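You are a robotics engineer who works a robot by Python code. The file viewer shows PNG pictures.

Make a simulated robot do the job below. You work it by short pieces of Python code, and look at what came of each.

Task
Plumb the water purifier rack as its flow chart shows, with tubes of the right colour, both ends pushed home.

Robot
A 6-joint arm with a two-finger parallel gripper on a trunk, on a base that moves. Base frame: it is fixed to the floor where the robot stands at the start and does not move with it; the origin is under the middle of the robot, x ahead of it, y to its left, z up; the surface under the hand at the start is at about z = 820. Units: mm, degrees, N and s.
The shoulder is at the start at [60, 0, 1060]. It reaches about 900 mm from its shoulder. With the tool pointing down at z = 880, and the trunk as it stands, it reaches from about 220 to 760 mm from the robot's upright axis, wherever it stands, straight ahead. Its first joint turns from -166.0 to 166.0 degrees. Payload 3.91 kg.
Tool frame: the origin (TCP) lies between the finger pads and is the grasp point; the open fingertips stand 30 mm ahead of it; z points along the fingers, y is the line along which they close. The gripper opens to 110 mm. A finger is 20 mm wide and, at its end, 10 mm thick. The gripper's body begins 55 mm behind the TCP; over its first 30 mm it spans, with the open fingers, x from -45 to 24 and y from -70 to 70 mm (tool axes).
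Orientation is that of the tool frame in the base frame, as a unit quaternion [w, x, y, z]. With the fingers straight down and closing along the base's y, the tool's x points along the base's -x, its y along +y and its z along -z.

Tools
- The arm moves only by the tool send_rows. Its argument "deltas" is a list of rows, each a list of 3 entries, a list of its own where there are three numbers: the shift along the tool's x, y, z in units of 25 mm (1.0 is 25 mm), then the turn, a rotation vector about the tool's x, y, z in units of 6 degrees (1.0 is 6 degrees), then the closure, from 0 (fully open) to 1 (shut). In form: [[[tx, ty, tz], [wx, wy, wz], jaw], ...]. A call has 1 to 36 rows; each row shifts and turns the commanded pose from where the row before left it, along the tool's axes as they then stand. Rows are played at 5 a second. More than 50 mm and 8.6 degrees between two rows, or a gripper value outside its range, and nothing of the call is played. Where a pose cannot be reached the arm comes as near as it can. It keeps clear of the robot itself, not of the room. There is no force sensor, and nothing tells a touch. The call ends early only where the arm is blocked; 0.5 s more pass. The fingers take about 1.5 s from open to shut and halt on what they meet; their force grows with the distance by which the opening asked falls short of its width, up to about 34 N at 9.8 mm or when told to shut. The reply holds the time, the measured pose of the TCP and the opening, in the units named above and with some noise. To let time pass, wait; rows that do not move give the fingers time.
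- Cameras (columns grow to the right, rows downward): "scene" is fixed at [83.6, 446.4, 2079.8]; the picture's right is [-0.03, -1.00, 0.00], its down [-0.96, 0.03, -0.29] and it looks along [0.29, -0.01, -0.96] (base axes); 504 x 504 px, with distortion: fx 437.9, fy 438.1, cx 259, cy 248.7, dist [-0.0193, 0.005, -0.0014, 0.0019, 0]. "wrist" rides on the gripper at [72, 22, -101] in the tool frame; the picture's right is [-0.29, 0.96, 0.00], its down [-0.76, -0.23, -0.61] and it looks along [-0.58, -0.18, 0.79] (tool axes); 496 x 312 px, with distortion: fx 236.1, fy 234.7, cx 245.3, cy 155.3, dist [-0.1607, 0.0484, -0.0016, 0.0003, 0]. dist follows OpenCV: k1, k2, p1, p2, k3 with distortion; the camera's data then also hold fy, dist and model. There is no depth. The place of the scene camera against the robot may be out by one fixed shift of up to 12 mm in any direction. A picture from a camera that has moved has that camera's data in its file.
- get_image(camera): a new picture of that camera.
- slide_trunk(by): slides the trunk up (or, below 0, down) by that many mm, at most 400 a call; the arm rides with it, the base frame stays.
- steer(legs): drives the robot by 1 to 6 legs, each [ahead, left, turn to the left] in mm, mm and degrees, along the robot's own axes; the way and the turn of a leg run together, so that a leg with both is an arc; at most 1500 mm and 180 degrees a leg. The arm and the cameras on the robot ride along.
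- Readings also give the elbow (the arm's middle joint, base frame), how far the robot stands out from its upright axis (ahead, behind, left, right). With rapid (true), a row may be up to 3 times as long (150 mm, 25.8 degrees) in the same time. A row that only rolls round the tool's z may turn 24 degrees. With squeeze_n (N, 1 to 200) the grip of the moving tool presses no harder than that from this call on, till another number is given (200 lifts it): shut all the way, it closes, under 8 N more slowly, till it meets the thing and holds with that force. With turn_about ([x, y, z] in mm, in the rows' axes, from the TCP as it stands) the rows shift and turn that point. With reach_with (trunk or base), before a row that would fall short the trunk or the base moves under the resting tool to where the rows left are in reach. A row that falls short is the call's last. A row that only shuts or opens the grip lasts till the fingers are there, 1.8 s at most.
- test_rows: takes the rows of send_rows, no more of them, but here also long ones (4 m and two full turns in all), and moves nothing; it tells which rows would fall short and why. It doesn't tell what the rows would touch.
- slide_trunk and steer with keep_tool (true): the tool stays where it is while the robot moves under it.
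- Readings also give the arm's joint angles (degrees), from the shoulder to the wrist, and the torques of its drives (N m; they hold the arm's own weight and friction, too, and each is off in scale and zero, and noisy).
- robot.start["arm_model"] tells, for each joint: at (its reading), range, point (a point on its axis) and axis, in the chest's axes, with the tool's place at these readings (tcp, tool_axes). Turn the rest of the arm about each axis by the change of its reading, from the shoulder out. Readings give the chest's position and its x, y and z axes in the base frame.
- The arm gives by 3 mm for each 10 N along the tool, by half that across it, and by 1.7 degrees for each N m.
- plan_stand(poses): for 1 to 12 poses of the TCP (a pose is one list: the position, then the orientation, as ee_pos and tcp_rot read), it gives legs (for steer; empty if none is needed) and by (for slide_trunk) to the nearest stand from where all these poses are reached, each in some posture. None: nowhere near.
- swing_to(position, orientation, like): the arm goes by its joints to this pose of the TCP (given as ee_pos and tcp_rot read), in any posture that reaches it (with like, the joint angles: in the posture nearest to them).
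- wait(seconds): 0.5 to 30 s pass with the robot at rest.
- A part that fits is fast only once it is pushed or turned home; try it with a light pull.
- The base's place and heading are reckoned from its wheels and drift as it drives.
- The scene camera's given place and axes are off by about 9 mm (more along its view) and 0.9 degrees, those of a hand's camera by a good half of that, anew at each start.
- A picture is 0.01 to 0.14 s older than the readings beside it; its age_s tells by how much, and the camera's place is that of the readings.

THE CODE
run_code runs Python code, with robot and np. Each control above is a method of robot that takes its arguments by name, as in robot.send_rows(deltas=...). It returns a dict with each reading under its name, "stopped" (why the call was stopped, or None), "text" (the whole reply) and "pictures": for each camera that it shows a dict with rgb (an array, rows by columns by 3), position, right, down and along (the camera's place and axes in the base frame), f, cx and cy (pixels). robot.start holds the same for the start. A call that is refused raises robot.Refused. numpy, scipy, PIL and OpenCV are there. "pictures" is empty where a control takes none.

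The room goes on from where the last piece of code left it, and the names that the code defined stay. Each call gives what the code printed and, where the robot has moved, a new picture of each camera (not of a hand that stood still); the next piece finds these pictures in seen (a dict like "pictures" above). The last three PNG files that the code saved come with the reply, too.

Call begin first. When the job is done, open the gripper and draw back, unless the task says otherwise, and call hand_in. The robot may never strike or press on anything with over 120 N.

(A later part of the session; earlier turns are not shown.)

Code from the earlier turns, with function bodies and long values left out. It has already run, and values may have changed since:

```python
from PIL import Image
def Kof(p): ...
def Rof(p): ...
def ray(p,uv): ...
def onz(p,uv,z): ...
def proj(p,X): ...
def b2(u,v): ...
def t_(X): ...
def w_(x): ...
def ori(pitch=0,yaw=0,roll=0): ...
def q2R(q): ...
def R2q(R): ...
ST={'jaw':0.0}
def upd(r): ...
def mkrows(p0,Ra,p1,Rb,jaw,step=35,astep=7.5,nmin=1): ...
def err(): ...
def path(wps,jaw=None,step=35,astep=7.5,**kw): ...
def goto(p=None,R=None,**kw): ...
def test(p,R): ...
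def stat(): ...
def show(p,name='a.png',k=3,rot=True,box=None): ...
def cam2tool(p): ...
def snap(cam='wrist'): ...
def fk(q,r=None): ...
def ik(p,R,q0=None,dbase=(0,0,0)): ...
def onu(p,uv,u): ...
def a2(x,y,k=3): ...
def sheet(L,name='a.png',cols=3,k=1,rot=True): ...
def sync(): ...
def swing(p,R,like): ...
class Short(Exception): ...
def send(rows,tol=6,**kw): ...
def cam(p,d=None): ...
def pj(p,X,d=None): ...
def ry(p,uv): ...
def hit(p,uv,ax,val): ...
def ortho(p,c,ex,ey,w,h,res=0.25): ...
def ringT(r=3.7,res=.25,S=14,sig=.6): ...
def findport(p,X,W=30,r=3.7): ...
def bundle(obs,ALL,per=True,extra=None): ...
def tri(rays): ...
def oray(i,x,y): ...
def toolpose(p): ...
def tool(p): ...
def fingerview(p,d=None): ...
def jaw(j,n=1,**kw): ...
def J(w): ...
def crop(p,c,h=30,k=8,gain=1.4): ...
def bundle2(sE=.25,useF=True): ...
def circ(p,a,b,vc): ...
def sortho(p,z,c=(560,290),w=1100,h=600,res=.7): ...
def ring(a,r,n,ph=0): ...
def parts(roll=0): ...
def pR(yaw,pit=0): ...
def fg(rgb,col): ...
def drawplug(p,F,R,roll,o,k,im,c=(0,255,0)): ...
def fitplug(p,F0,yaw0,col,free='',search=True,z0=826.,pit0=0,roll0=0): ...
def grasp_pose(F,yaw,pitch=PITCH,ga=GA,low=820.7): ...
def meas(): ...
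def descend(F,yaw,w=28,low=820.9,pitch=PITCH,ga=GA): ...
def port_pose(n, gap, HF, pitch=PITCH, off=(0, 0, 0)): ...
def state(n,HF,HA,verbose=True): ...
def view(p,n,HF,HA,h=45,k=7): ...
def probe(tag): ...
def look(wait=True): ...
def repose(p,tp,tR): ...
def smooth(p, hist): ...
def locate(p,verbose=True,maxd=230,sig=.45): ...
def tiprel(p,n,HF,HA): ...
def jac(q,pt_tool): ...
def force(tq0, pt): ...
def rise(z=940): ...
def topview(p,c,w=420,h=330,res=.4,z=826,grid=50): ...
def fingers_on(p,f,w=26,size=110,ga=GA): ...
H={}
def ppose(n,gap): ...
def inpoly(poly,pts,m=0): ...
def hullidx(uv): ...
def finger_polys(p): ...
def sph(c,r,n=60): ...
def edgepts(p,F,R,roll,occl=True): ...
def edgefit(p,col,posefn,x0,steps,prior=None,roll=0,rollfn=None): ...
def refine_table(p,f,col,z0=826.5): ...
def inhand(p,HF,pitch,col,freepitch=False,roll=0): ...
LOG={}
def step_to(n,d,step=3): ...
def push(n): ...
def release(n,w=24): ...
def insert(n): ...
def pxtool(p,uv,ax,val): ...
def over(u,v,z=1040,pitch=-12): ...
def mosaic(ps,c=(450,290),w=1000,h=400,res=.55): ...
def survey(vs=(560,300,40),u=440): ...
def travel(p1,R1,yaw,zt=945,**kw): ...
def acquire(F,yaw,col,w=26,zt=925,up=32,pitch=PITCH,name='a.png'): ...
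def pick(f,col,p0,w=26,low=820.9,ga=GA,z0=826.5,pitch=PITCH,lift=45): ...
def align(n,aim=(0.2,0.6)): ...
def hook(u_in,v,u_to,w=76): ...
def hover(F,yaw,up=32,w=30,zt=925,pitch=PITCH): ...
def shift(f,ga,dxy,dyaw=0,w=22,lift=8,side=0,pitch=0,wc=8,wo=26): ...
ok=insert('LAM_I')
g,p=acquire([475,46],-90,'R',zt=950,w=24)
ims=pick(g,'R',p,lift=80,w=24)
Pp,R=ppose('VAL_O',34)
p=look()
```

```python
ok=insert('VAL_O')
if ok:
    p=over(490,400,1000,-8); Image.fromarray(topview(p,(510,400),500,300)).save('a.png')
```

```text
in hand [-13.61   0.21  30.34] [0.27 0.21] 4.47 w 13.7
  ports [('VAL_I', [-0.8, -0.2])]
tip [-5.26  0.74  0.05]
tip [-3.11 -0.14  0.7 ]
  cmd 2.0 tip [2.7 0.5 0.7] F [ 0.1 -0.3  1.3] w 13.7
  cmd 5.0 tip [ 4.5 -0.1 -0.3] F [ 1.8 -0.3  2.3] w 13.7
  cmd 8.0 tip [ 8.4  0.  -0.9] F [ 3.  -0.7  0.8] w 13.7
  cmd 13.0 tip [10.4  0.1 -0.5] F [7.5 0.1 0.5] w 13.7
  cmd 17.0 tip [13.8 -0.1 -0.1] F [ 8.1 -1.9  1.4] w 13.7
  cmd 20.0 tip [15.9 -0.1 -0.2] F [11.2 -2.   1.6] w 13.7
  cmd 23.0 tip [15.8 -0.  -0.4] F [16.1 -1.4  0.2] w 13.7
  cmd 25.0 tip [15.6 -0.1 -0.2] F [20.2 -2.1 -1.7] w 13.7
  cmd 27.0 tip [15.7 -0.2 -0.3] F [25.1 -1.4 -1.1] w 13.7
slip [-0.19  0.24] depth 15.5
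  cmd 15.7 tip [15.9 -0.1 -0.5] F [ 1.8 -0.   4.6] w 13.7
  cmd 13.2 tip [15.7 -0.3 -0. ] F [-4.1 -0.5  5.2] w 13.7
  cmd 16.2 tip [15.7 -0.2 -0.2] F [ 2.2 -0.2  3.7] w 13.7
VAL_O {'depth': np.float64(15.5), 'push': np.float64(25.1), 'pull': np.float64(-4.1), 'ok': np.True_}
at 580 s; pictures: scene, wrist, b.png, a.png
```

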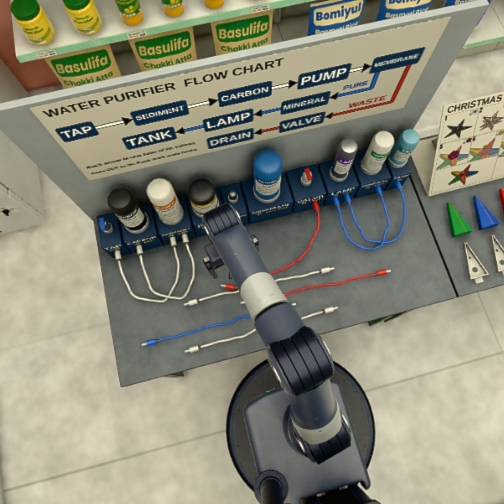

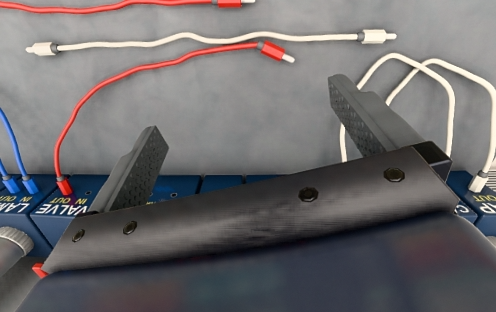

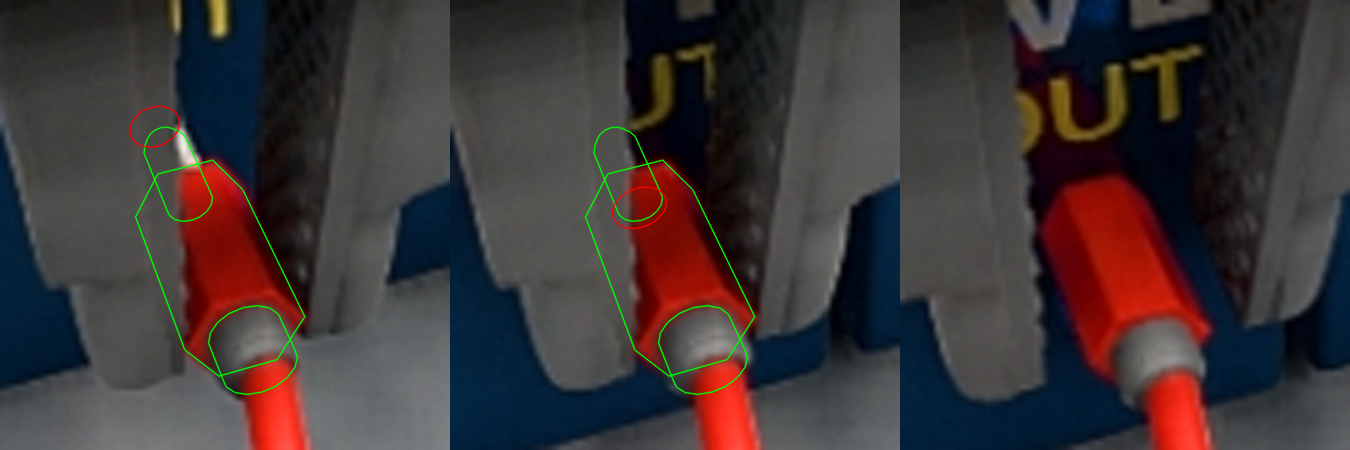

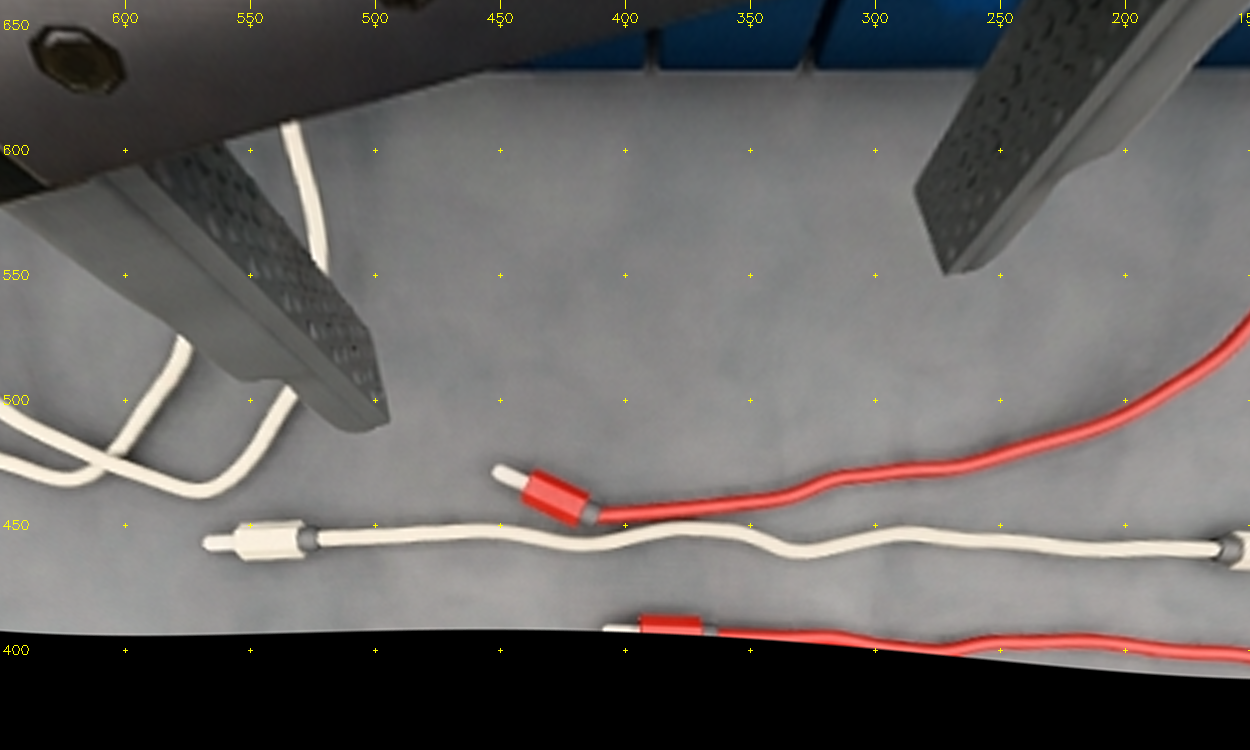

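```python
align.__defaults__=((0.1,0.3),)
g,p=acquire([466,438],64,'R'); 
Image.fromarray(fingers_on(p,g,14,ga=-12.5)).save('b.png')
```

```text
region [466.22 437.8  826.5 ] 64.7 382 edge [466.12 437.72 826.5 ] 64.9 6.1
at 583 s; pictures: scene, wrist, a.png, b.png
```

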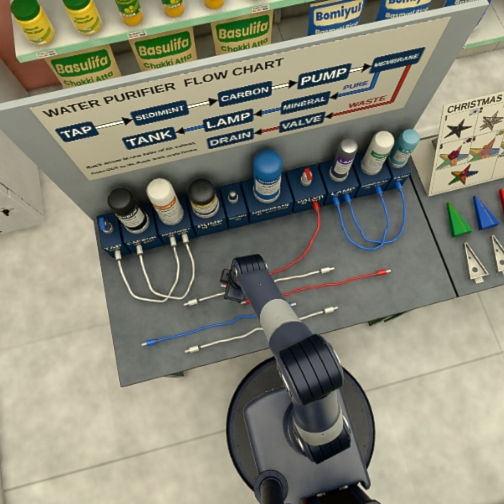

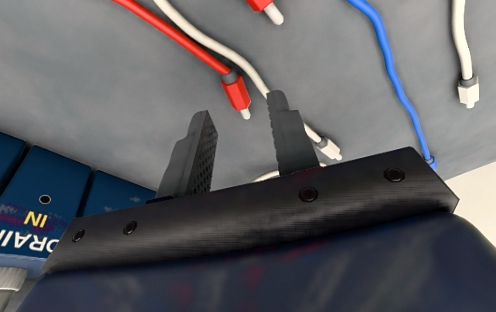

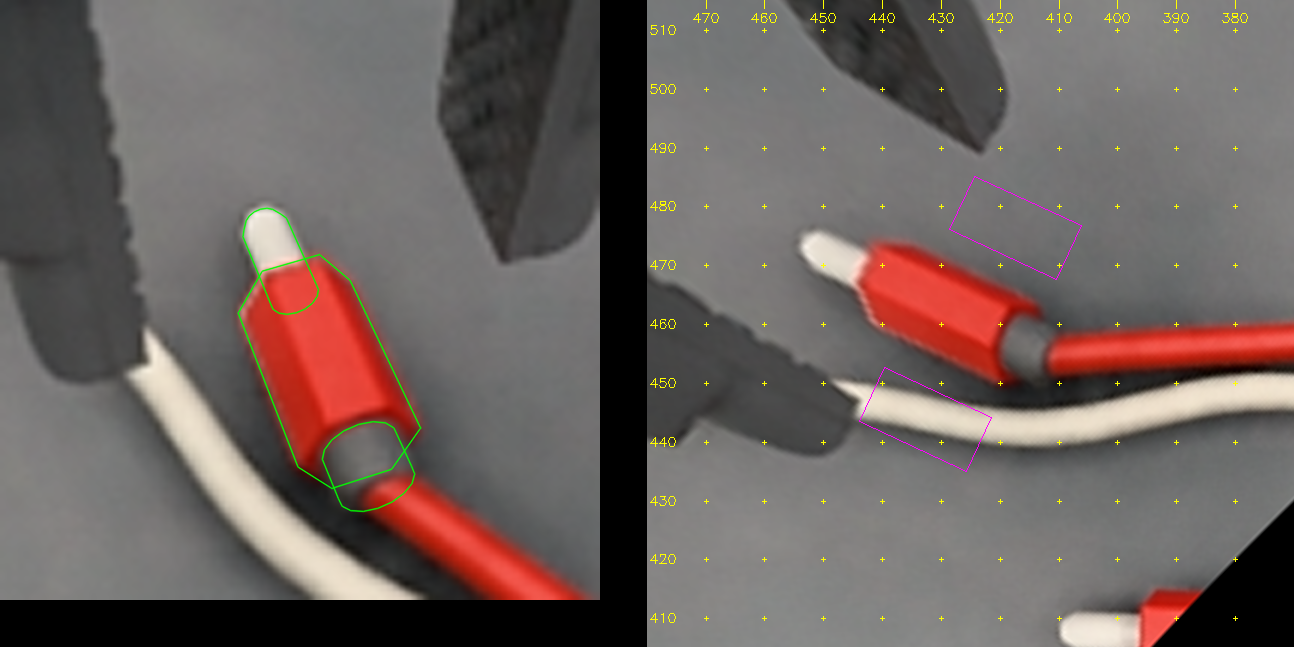

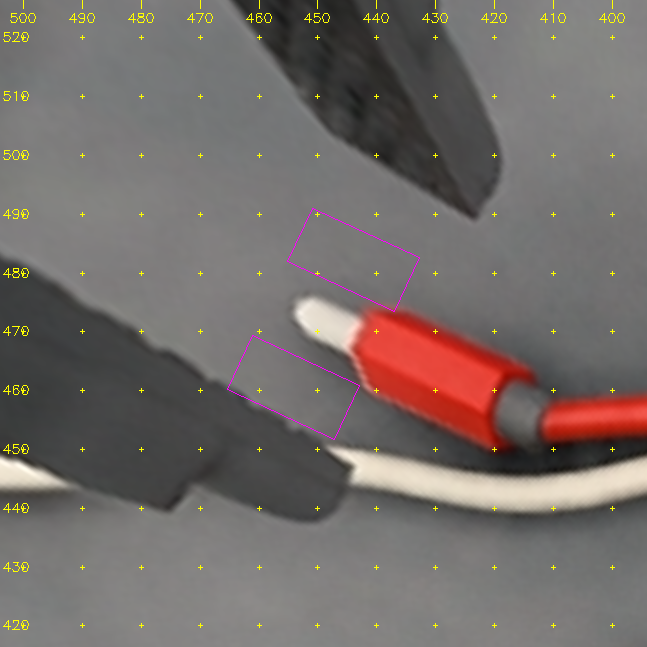

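```python
F_,y_=shift(g,-13,(36,-14),0,w=13,wc=2,lift=3,wo=20,side=-.5)
g,p=acquire(F_,y_,'R',zt=885)
```

```text
F down [-0.3  0.1  0.4] [-2.77 -0.4   0.2 ]
w 5.1
region [488.42 427.02 826.5 ] 75.5 387 edge [488.3  427.22 826.5 ] 76.2 6.28
at 593 s; pictures: scene, wrist, a.png
```

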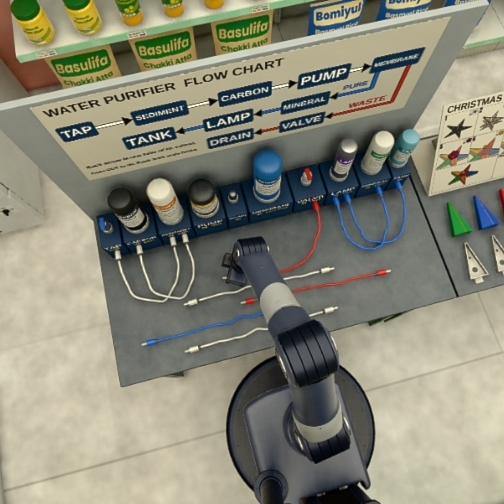

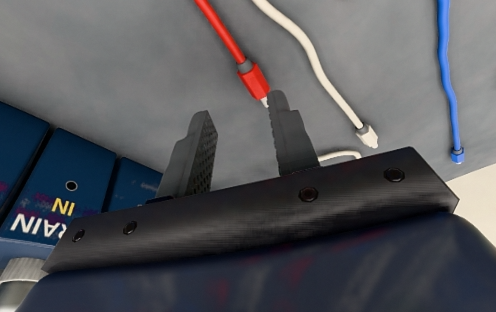

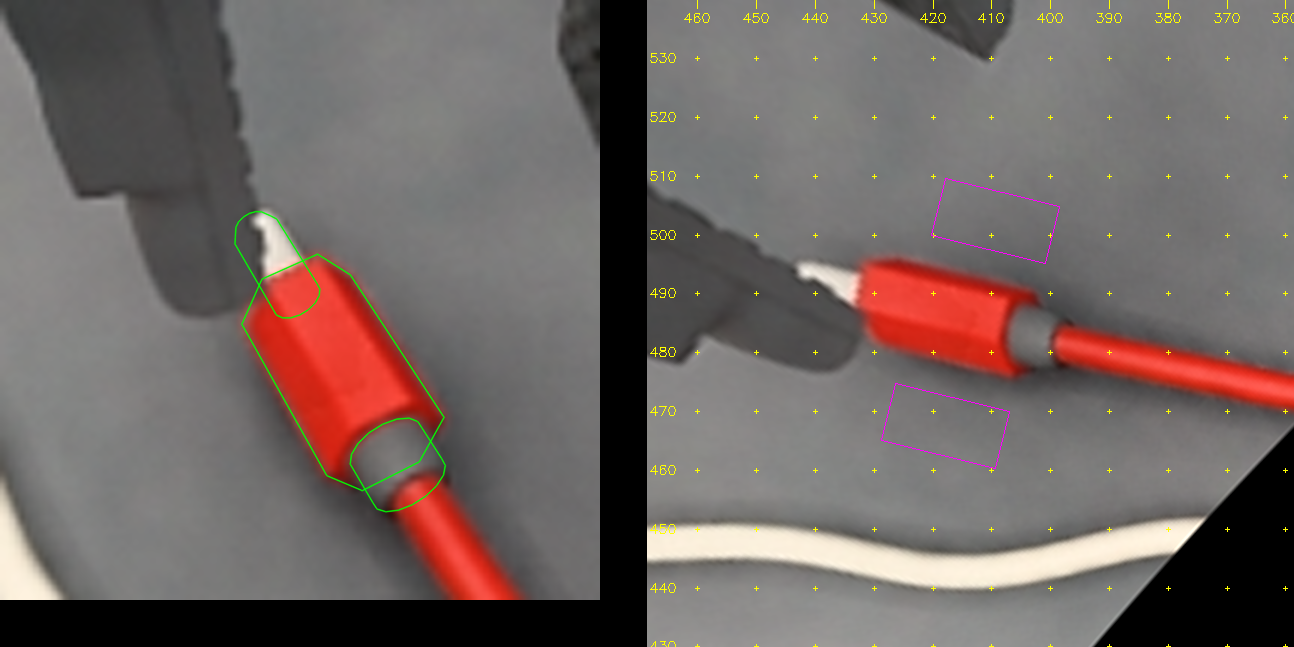

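```python
ims=pick(g,'R',p,lift=60)
Pp,R=ppose('DRA_I',36)
path([([545,385,920],ori(15,45),15),([575,362,910],ori(15,12),15),(Pp,R,10)]); p=look(); stat()
sheet(ims+[view(p,None,H['F'],H['A'],k=5)],cols=4)
```

```text
pre-close HF [-13.44  -0.12  30.51] HA [-0.97 -0.    0.26] score 6.0 off [-2.84 -1.33  0.93] F [-0.3  0.1 -0.6] [ 0.1  0.4 -0.8]
width 13.3 13.3
p [577.03 355.96 897.5 ] err [-1.54 -1.29  1.7 ] [-0.19  0.1  -0.23] w 13.3 J [-6.4, 38.4, 0.0, 78.6, -2.7, 48.2, 8.7] t 605.5
at 607 s; pictures: scene, wrist, a.png
```

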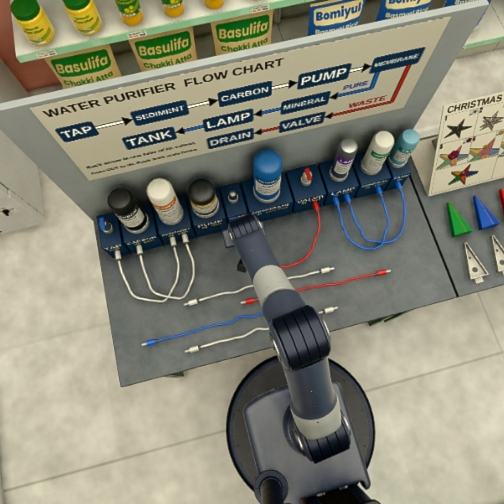

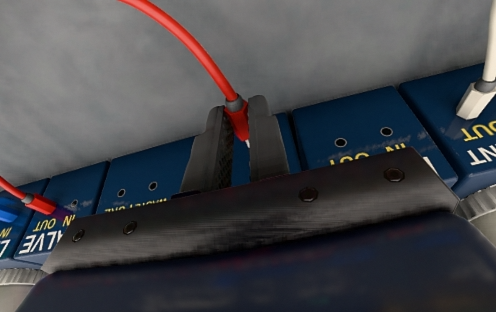

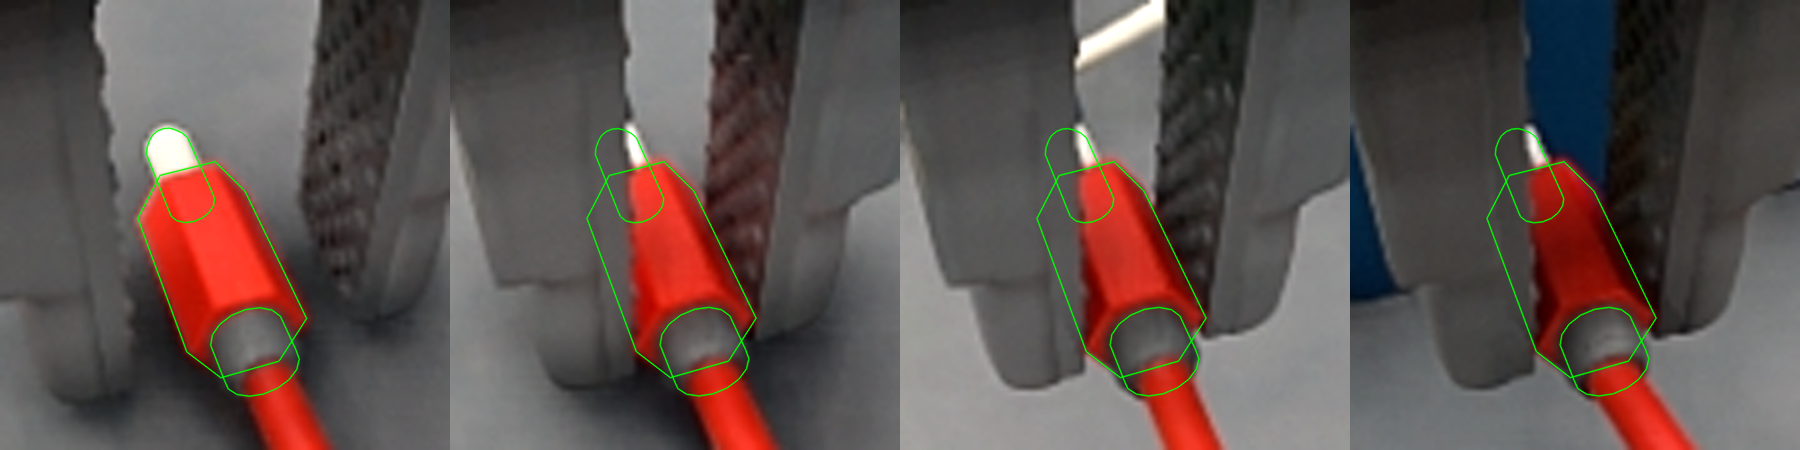

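```python
ST['cp']=ST['cp']+[-1.5,-1,.8]
ok=insert('DRA_I')
if ok: g,p=acquire([444,553],91,'W',zt=950,w=24)
```

```text
in hand [-13.85   0.09  30.62] [0.42 0.09] 4.5 w 13.3
  ports [('PUM_I', [0.2, -0.2]), ('PUM_O', [0.2, -0.5]), ('MEM_I', [-0.2, -0.2]), ('MEM_W', [-0.5, -0.5])]
tip [-4.78 -0.09  0.56]
tip [-2.94  0.08  0.59]
  cmd 2.0 tip [ 1.8 -0.7  0.8] F [-0.  0. -0.] w 13.3
  cmd 5.0 tip [ 4.2 -0.1 -0.7] F [ 1.8 -1.6  1.4] w 13.3
  cmd 8.0 tip [ 5.6 -0.1 -0.7] F [ 3.9 -0.8  0.5] w 13.3
  cmd 13.0 tip [ 9.9 -0.1 -0.7] F [ 6.2 -1.3  1.8] w 13.3
  cmd 17.0 tip [11.7 -0.1 -0.7] F [11.8 -0.5  1.1] w 13.3
  cmd 20.0 tip [15.1 -0.1 -0.8] F [ 8.8 -0.9  0.7] w 13.3
  cmd 23.0 tip [15.8 -0.1 -0.9] F [15.2 -0.8 -0.4] w 13.3
  cmd 25.0 tip [15.8 -0.1 -0.8] F [19.5 -2.2 -1.3] w 13.3
  cmd 27.0 tip [15.7 -0.2 -0.8] F [22.5 -1.1 -3. ] w 13.3
slip [-0.08  0.16] depth 15.6
  cmd 15.7 tip [15.7 -0.1 -0.7] F [-5.6 -2.1  5.9] w 13.3
  cmd 13.2 tip [15.2 -0.1 -0.5] F [-9.6 -1.4  6.9] w 13.3
  cmd 16.2 tip [14.9 -0.3 -0.6] F [-3.1 -0.9  6.4] w 13.3
DRA_I {'depth': np.float64(15.6), 'push': np.float64(22.5), 'pull': np.float64(-9.6), 'ok': np.True_}
region [443.29 552.22 826.5 ] 92.3 341 edge [443.34 551.6  826.5 ] 92.3 6.38
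at 640 s; pictures: scene, wrist, b.png, a.png
```

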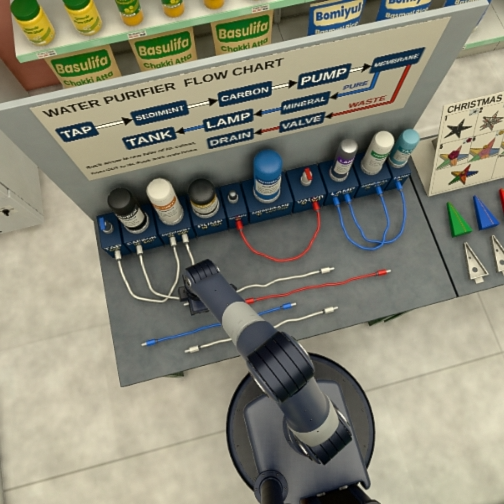

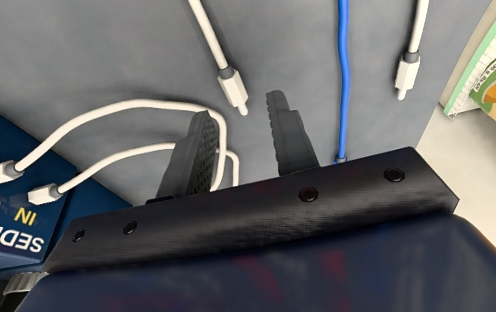

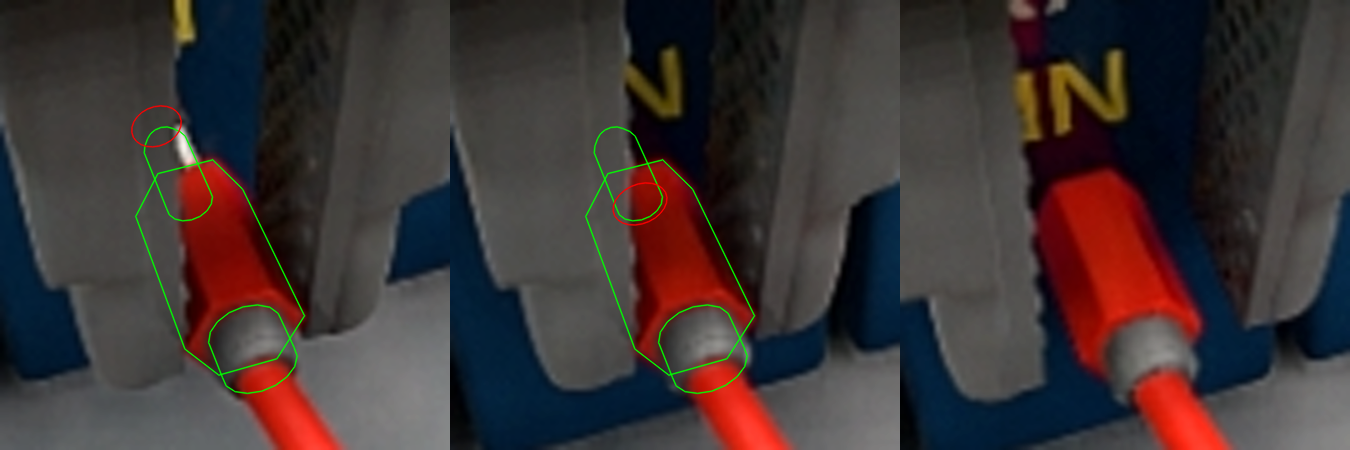

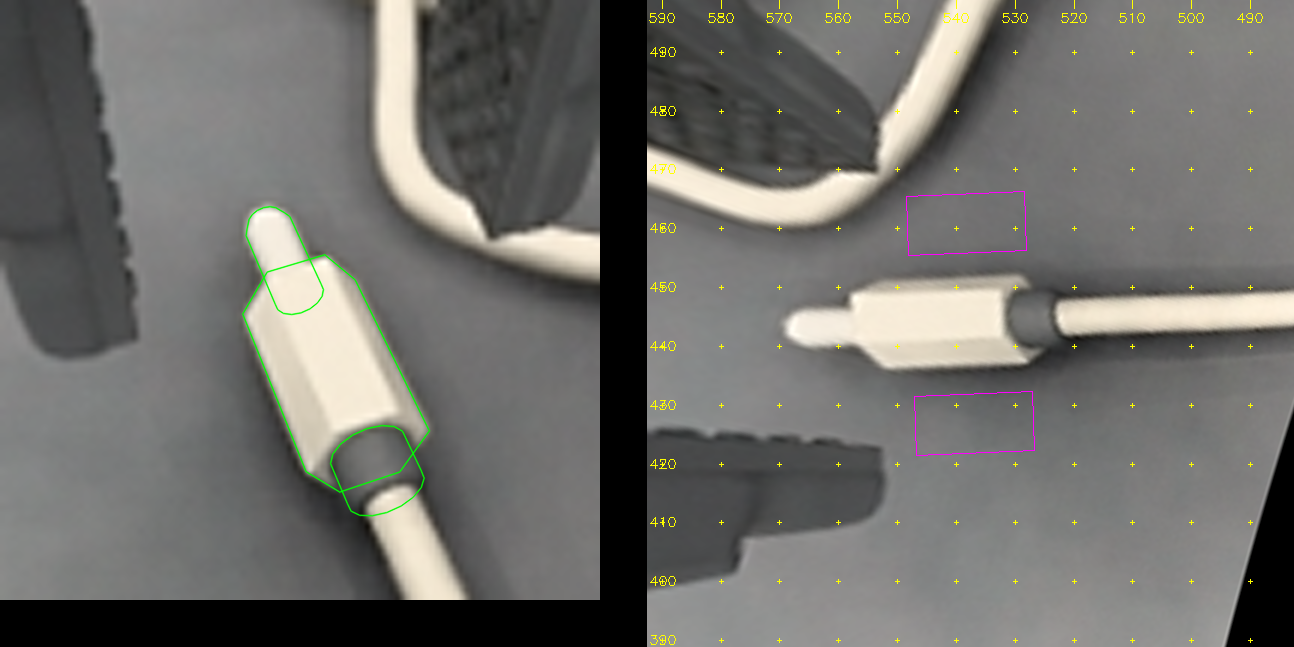

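```python
def push(n):
    for d in (2,5,8):
        tip,Fo,ps=step_to(n,d)
        if Fo[0]>6.5 or np.linalg.norm(Fo)>10:
            im=view(ps,n,H['F'],H['A'],k=5); print('BLOCKED'); step_to(n,-4); return False,[im]
    for d in (13,17,20,23,25,27,29):
        tip,Fo,ps=step_to(n,d)
        if np.linalg.norm(Fo)>20: break
    ims=[view(ps,n,H['F'],H['A'],k=5)]
    F_,A_,x,sc_=inhand(ps,H['F']*[1,0,1],H['pitch'],H['col']); depth=tip[0]+x[0]; print('slip',x,'depth',round(depth,1))
    dn=min(tip[0],17.5)
    step_to(n,dn+1,4); tip2,F2,ps=step_to(n,dn-2.2); step_to(n,dn+6); step_to(n,dn+1.5)
    ok=depth>14 and F2[0]<-2 and tip2[0]>tip[0]-1.6
    LOG[n]=dict(depth=float(round(depth,1)),push=float(round(Fo[0],1)),pull=float(round(F2[0],1)),ok=bool(ok)); print(n,LOG[n])
    return ok,ims
ims=pick(g,'W',p,lift=90,w=23)
Pp,R=ppose('CAR_O',36)
path([([510,590,950],ori(15,55),18),([570,615,940],ori(15,15),18),(Pp+[0,0,25],R,12),(Pp,R,10)]); p=look(); stat()
sheet(ims+[view(p,None,H['F'],H['A'],k=5)],cols=4)
```

```text
pre-close HF [-14.05   0.85  30.63] HA [-0.97 -0.    0.25] score 6.0 off [-3.16  0.06  0.88] F [-0.1  0.1  0.1] [-0.2 -0.   0.3]
width 13.5 13.5
p [575.4  618.04 897.2 ] err [-1.3  -0.44  1.48] [-0.34  0.   -0.02] w 13.5 J [-32.9, 51.7, 0.0, 55.0, -9.5, 61.1, 37.0] t 652.9
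at 653 s; pictures: scene, wrist, a.png
```

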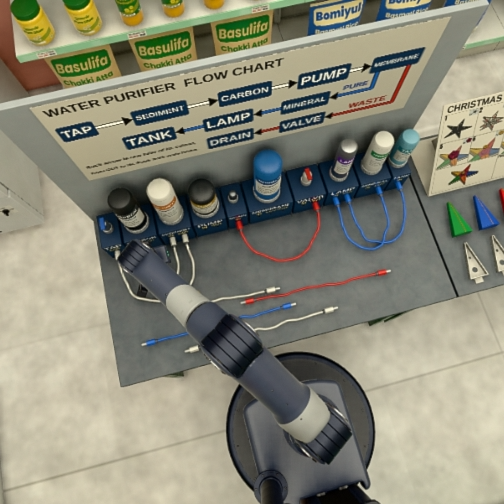

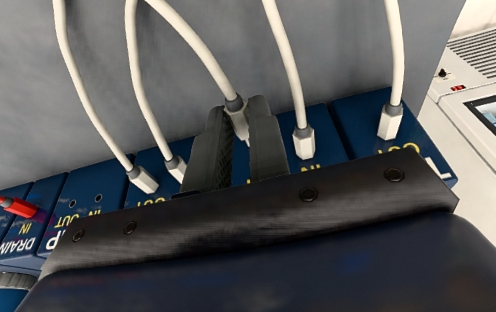

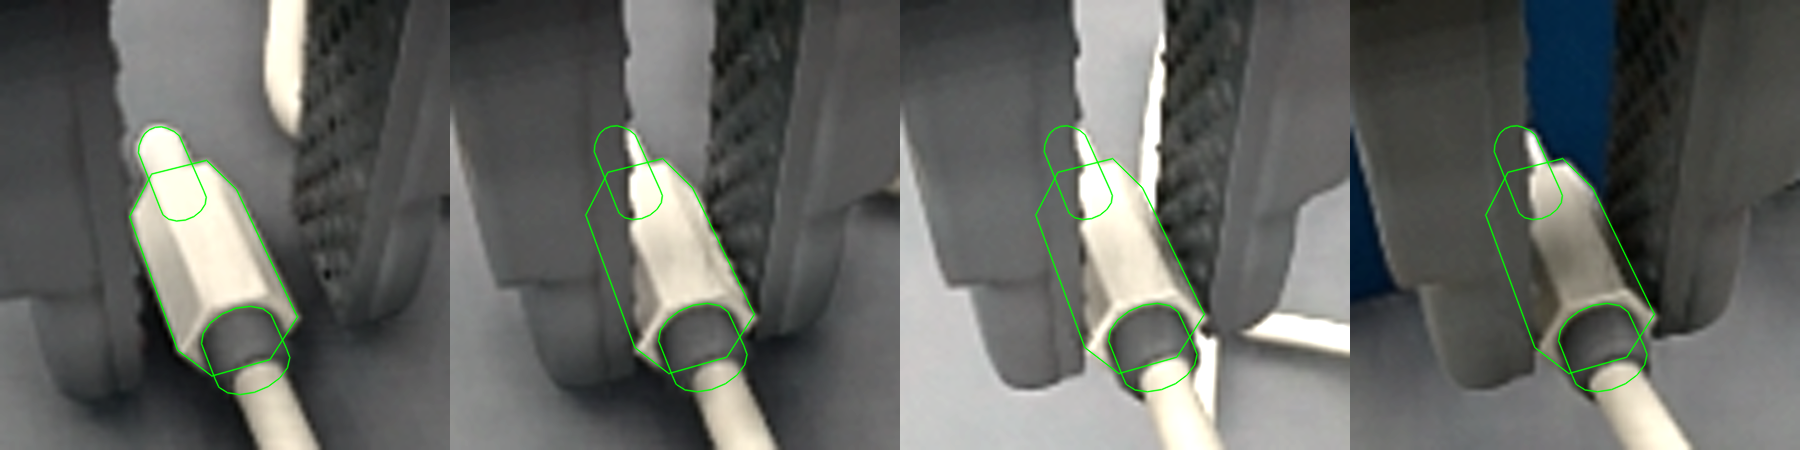

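```python
ok=insert('CAR_O')
if ok:
    p=over(450,330,1000,-8); Image.fromarray(topview(p,(470,340),500,300)).save('a.png')
```

```text
in hand [-13.66  -0.    30.52] [-0.41 -0.  ] 4.53 w 13.5
  ports []
tip [-5.62 -0.18 -0.05]
tip [-3.39 -0.19 -0.08]
  cmd 2.0 tip [ 1.9 -0.  -0.9] F [0.3 0.  0.5] w 13.5
  cmd 5.0 tip [ 4.7 -0.4 -0.1] F [1.3 2.3 0.5] w 13.5
  cmd 8.0 tip [ 6.4 -0.2  0.2] F [4.3 1.9 0.9] w 13.5
  cmd 13.0 tip [10.4 -0.2 -0. ] F [6.9 2.6 1.5] w 13.5
  cmd 17.0 tip [11.9 -0.7 -0.5] F [11.1  2.7 -1.2] w 13.5
  cmd 20.0 tip [16.1 -0.2 -0.6] F [8.7 2.2 0.3] w 13.5
  cmd 23.0 tip [15.8 -0.5 -0.8] F [12.9  2.4  0. ] w 13.5
  cmd 25.0 tip [16.1 -0.4 -0.4] F [17.5  1.9  1.1] w 13.5
  cmd 27.0 tip [15.3 -0.9 -0.9] F [21.8  1.2  1.2] w 13.5
slip [-0.15  0.04] depth 15.2
  cmd 16.3 tip [16.2 -0.2 -0.9] F [1.4 0.3 0.7] w 13.5
  cmd 13.1 tip [16.1 -0.4 -0.4] F [-8.2 -0.5  4.2] w 13.5
  cmd 21.3 tip [16.   0.1 -0.9] F [11.8  2.6 -0.2] w 13.5
  cmd 16.8 tip [15.7 -0.5 -0.8] F [2.7 2.2 0.8] w 13.5
CAR_O {'depth': 15.2, 'push': 21.8, 'pull': -8.2, 'ok': True}
at 678 s; pictures: scene, wrist, b.png, a.png
```

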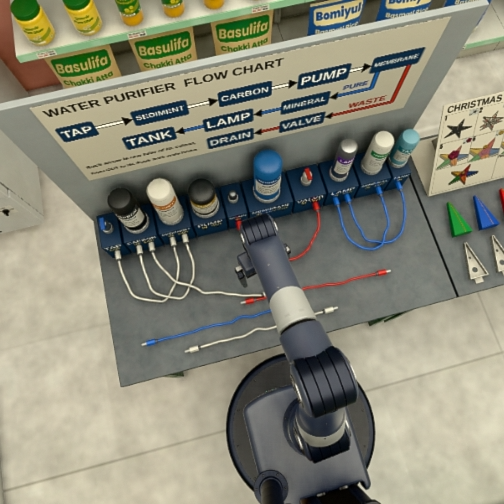

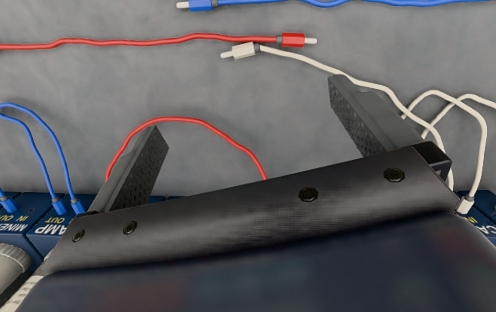

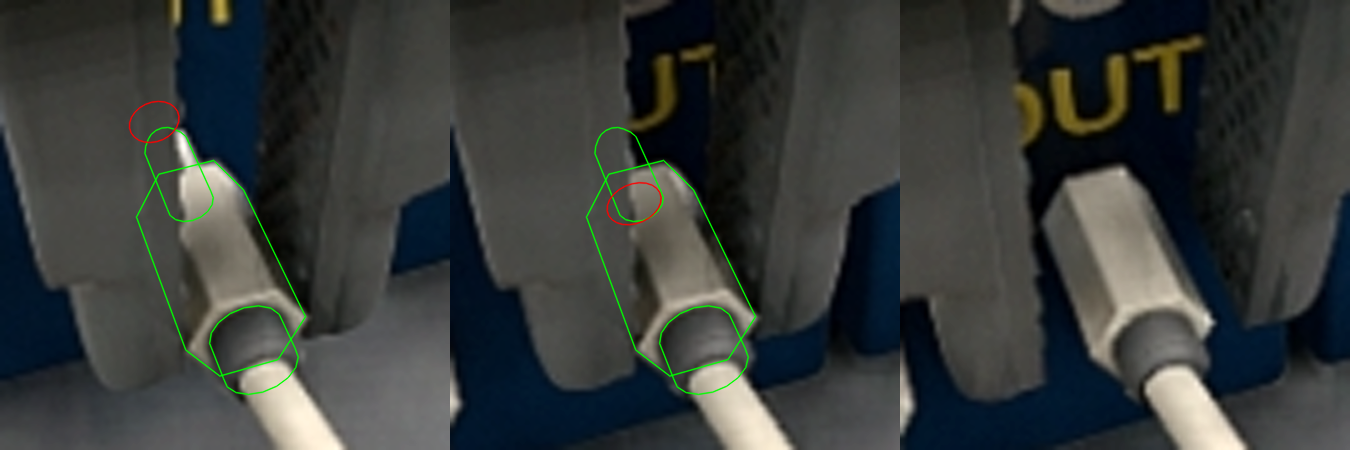

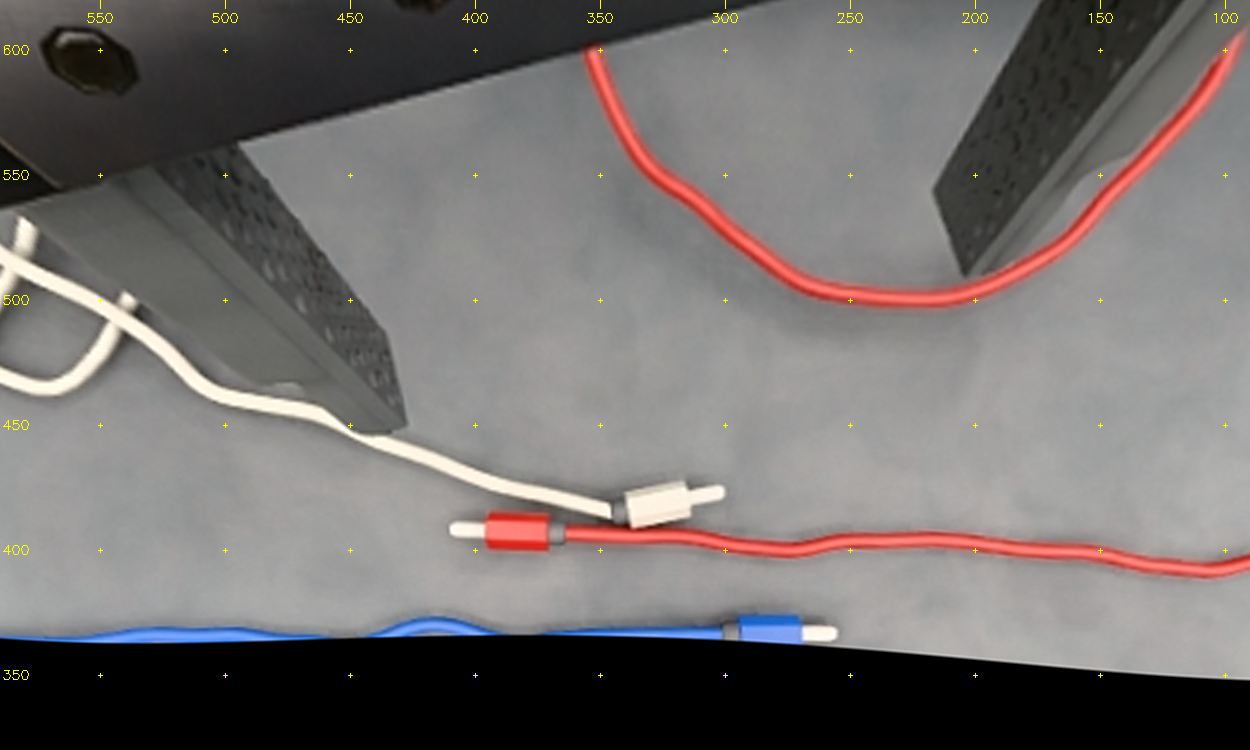

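```python
g,p=acquire([421,314],-78,'W'); 
Image.fromarray(fingers_on(p,g,12,ga=-15)).save('b.png')
```

```text
region [419.57 312.8  826.5 ] -78.5 232 edge [419.56 313.51 826.5 ] -79.4 5.62
at 683 s; pictures: scene, wrist, a.png, b.png
```

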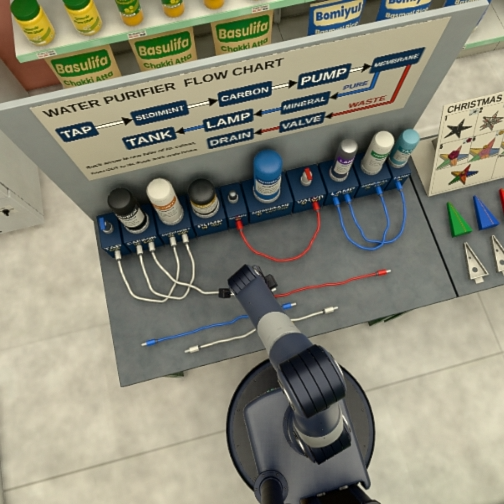

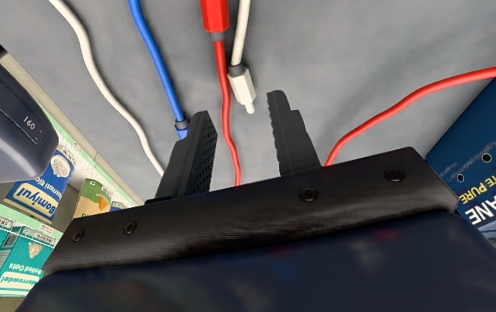

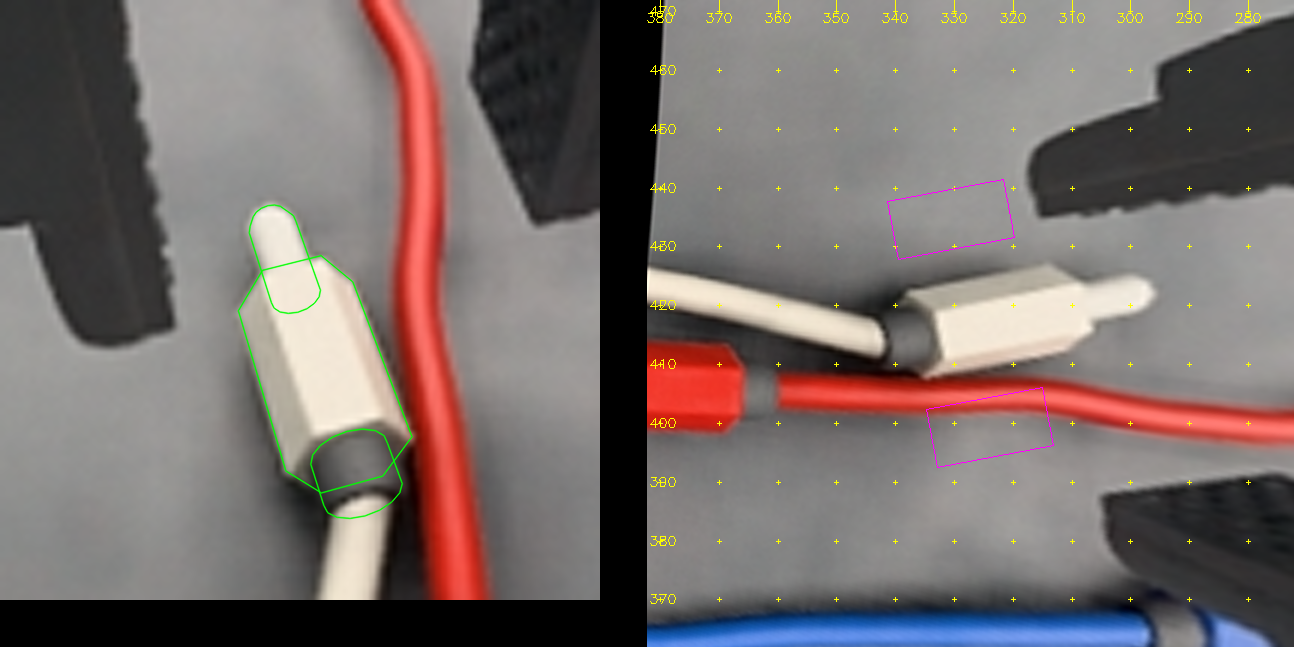

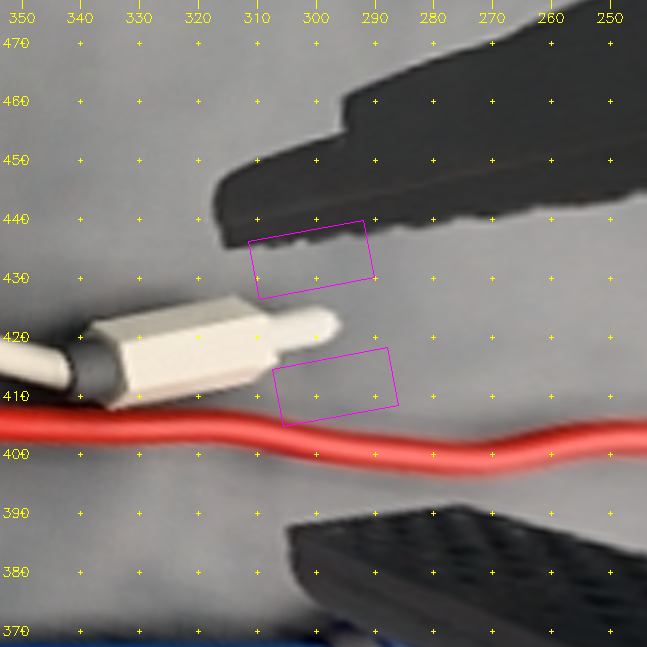

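```python
F_,y_=shift(g,-15,(48,22),0,w=12,wc=2,lift=3,wo=20,side=.7)
g,p=acquire(F_,y_,'W',zt=885)
```

```text
time_s: 686.2
ee_pos: [345.3, 385.0, 854.8]
tcp_rot: [-0.004, 0.548, 0.837, -0.003]
gripper_width: 12.6
joint angles: [0.5, 29.5, 0.0, 101.6, 0.1, 49.4, 79.4]
joint torques: [0.29, -7.93, 0.11, -4.05, 0.07, -0.84, -0.28]
elbow: [121.0, 331.7, 1302.5]
joints allow a turn about the tool's z of: [90.0, -250.0]
trunk travel left (down, up): [-410.0, 180.0]
robot x, y, heading: [-88.9, 279.7, 13.5]
stands out: [505.0, 296.0, 296.0, 296.0]
chest position: [-87.6, 282.8, 972.2]
chest axes: [[0.9721, 0.2347, 0.0001], [-0.2347, 0.9721, -0.0004], [-0.0002, 0.0004, 1.0]]
p [422.54 298.19 854.8 ] err [-3.81 -1.39  5.31] [0.09 0.57 0.04] w 12.6 J [0.5, 29.5, 0.0, 101.6, 0.1, 49.4, 79.4] t 686.2
Traceback (most recent call last):
  File "code61", line 5, in shift
    goto(Pp-e,R,step=5); p=look(); Fo=force(tq0,np.array([0,0,30.])); print('F down',Fo.round(1),e)
    ~~~~^^^^^^^^^^^^^^^
  File "code5", line 39, in goto
    def goto(p=None,R=None,**kw): return path([(p,R)],**kw)
                                         ~~~~^^^^^^^^^^^^^^
  File "code5", line 38, in path
    return send(rows,**kw)
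  File "code11", line 19, in send
    print(r['text']); stat(); sync(); raise Short('off')
                                      ^^^^^^^^^^^^^^^^^^
Short: off
at 686 s; pictures: scene, wrist
```

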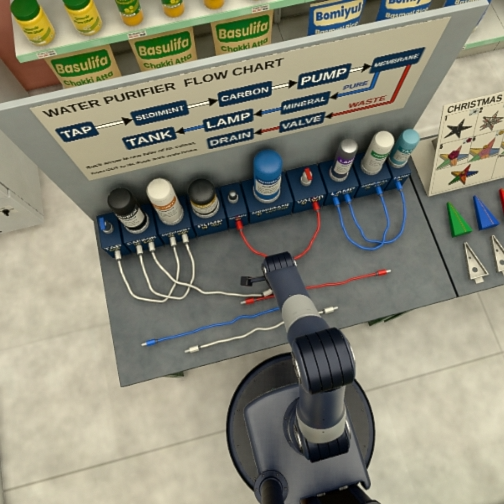

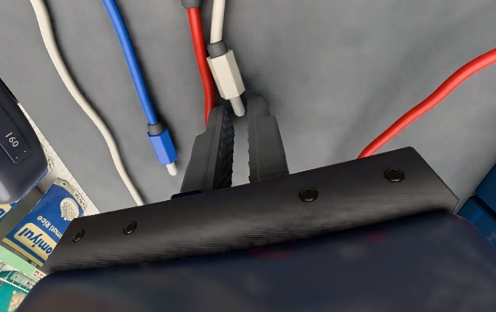

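```python
goto(ST['cp']+[0,0,3.5],tol=8); p=look(); stat(); print(p['tq'])
jaw(J(2),tol=8); print(ST['w']); p1_=look()
c=ST['cp'].copy()
path([(c+[6,2,1.5],None,3),(c+[48,22,1.5],None,10),(c+[48,22,-2],None,4)],tol=8); p2_=look(); jaw(J(20),tol=8); goto(c+[48,22,32],step=15,tol=8)
E_=[]
for dz in (2,-2,2):
    goto(ST['cp']+[0,0,dz],tol=8); p=look(); E_.append((tool(p)[0]+p['tp'])/2-p['cp'])
print(np.mean(E_,0)); ST['cp']=ST['cp']+np.mean(E_,0); ST['cR']=ori(0,g['yaw'])
sheet([crop(q,(235,110),70,4,1.1)[0] for q in (p1_,p2_,p)],'b.png',cols=3)
Image.fromarray(topview(p,(460,340),140,120,.17,z=826,grid=10)).save('a.png')
```

```text
p [422.93 298.11 855.2 ] err [ 0.39 -0.09 -3.1 ] [-0.01 -0.32 -0.06] w 12.3 J [0.5, 29.3, 0.0, 101.6, 0.2, 49.4, 79.4] t 687.4
[  0.46 -10.49  -0.19  -4.06  -0.22  -0.24  -0.26]
5.1
[ 1.76  1.01 -3.84]
at 696 s; pictures: scene, wrist, b.png, a.png
```

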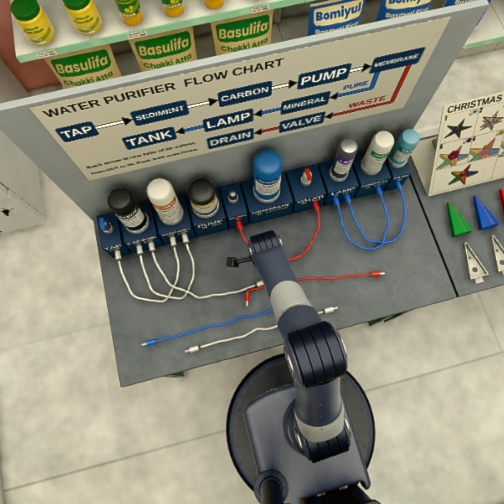

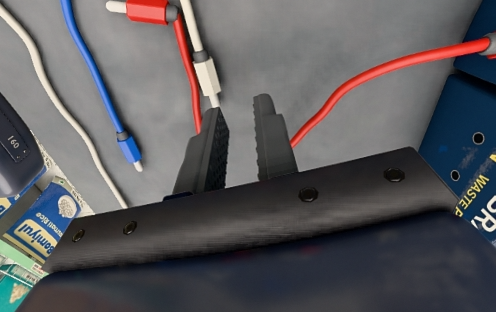

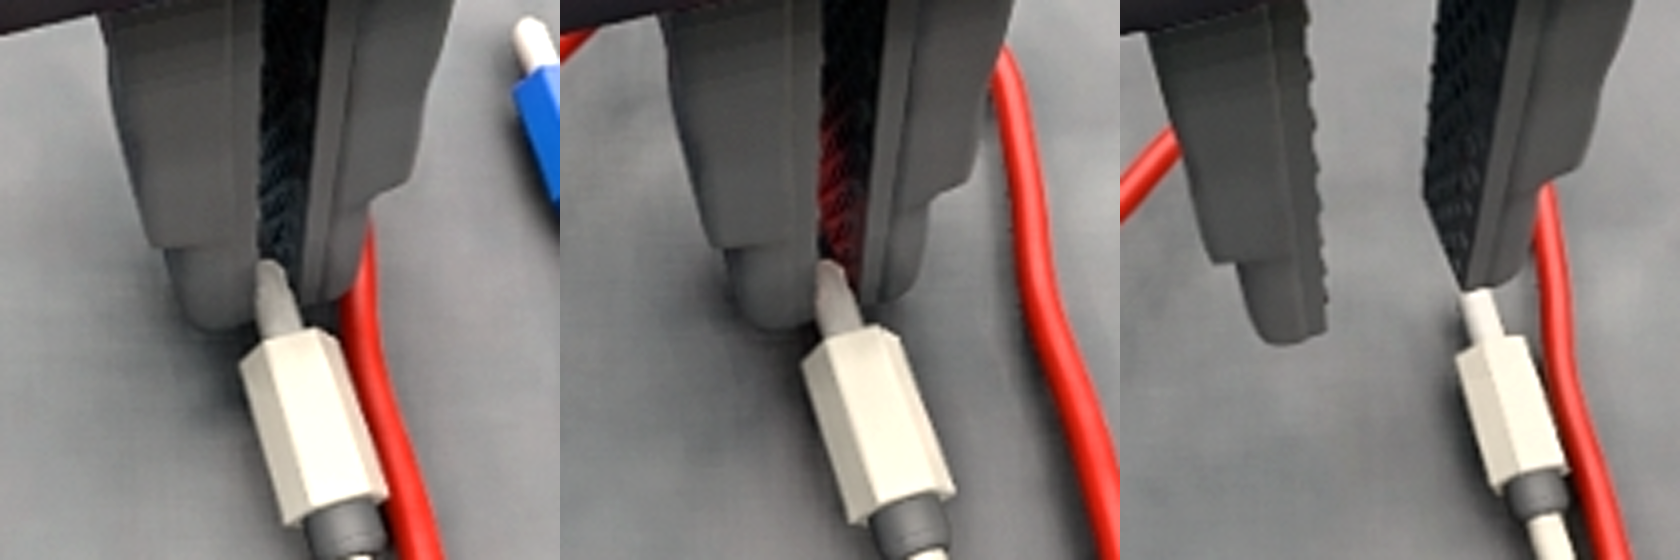

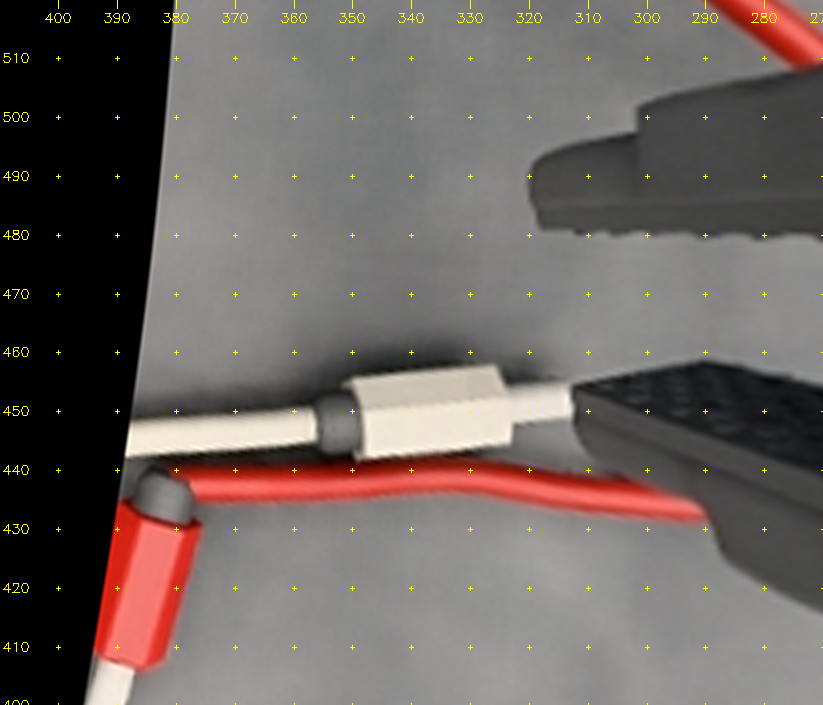

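```python
travel([412,387,890],ori(0,-12),-12,zt=890,jaw=J(50)); p=look(); stat()
f=fitplug(p,[407,387],168,'R',z0=826.5); gr=refine_table(p,f,'R'); print(gr['F'],gr['yaw'],gr['score'])
im=topview(p,(420,380),160,130,.17,z=826,grid=10)
sheet([im,fingers_on(p,gr,22,ga=7)],cols=2,rot=False)
```

```text
p [411.53 385.86 890.  ] err [-0.47 -1.14  0.  ] [-0.31  0.19 -0.33] w 49.6 J [-13.0, 25.1, 0.0, 100.2, -0.3, 54.9, 26.2] t 699.4
[409.65 389.33 826.5 ] 164.114956129623 5.799163818359375
at 699 s; pictures: scene, wrist, a.png
```

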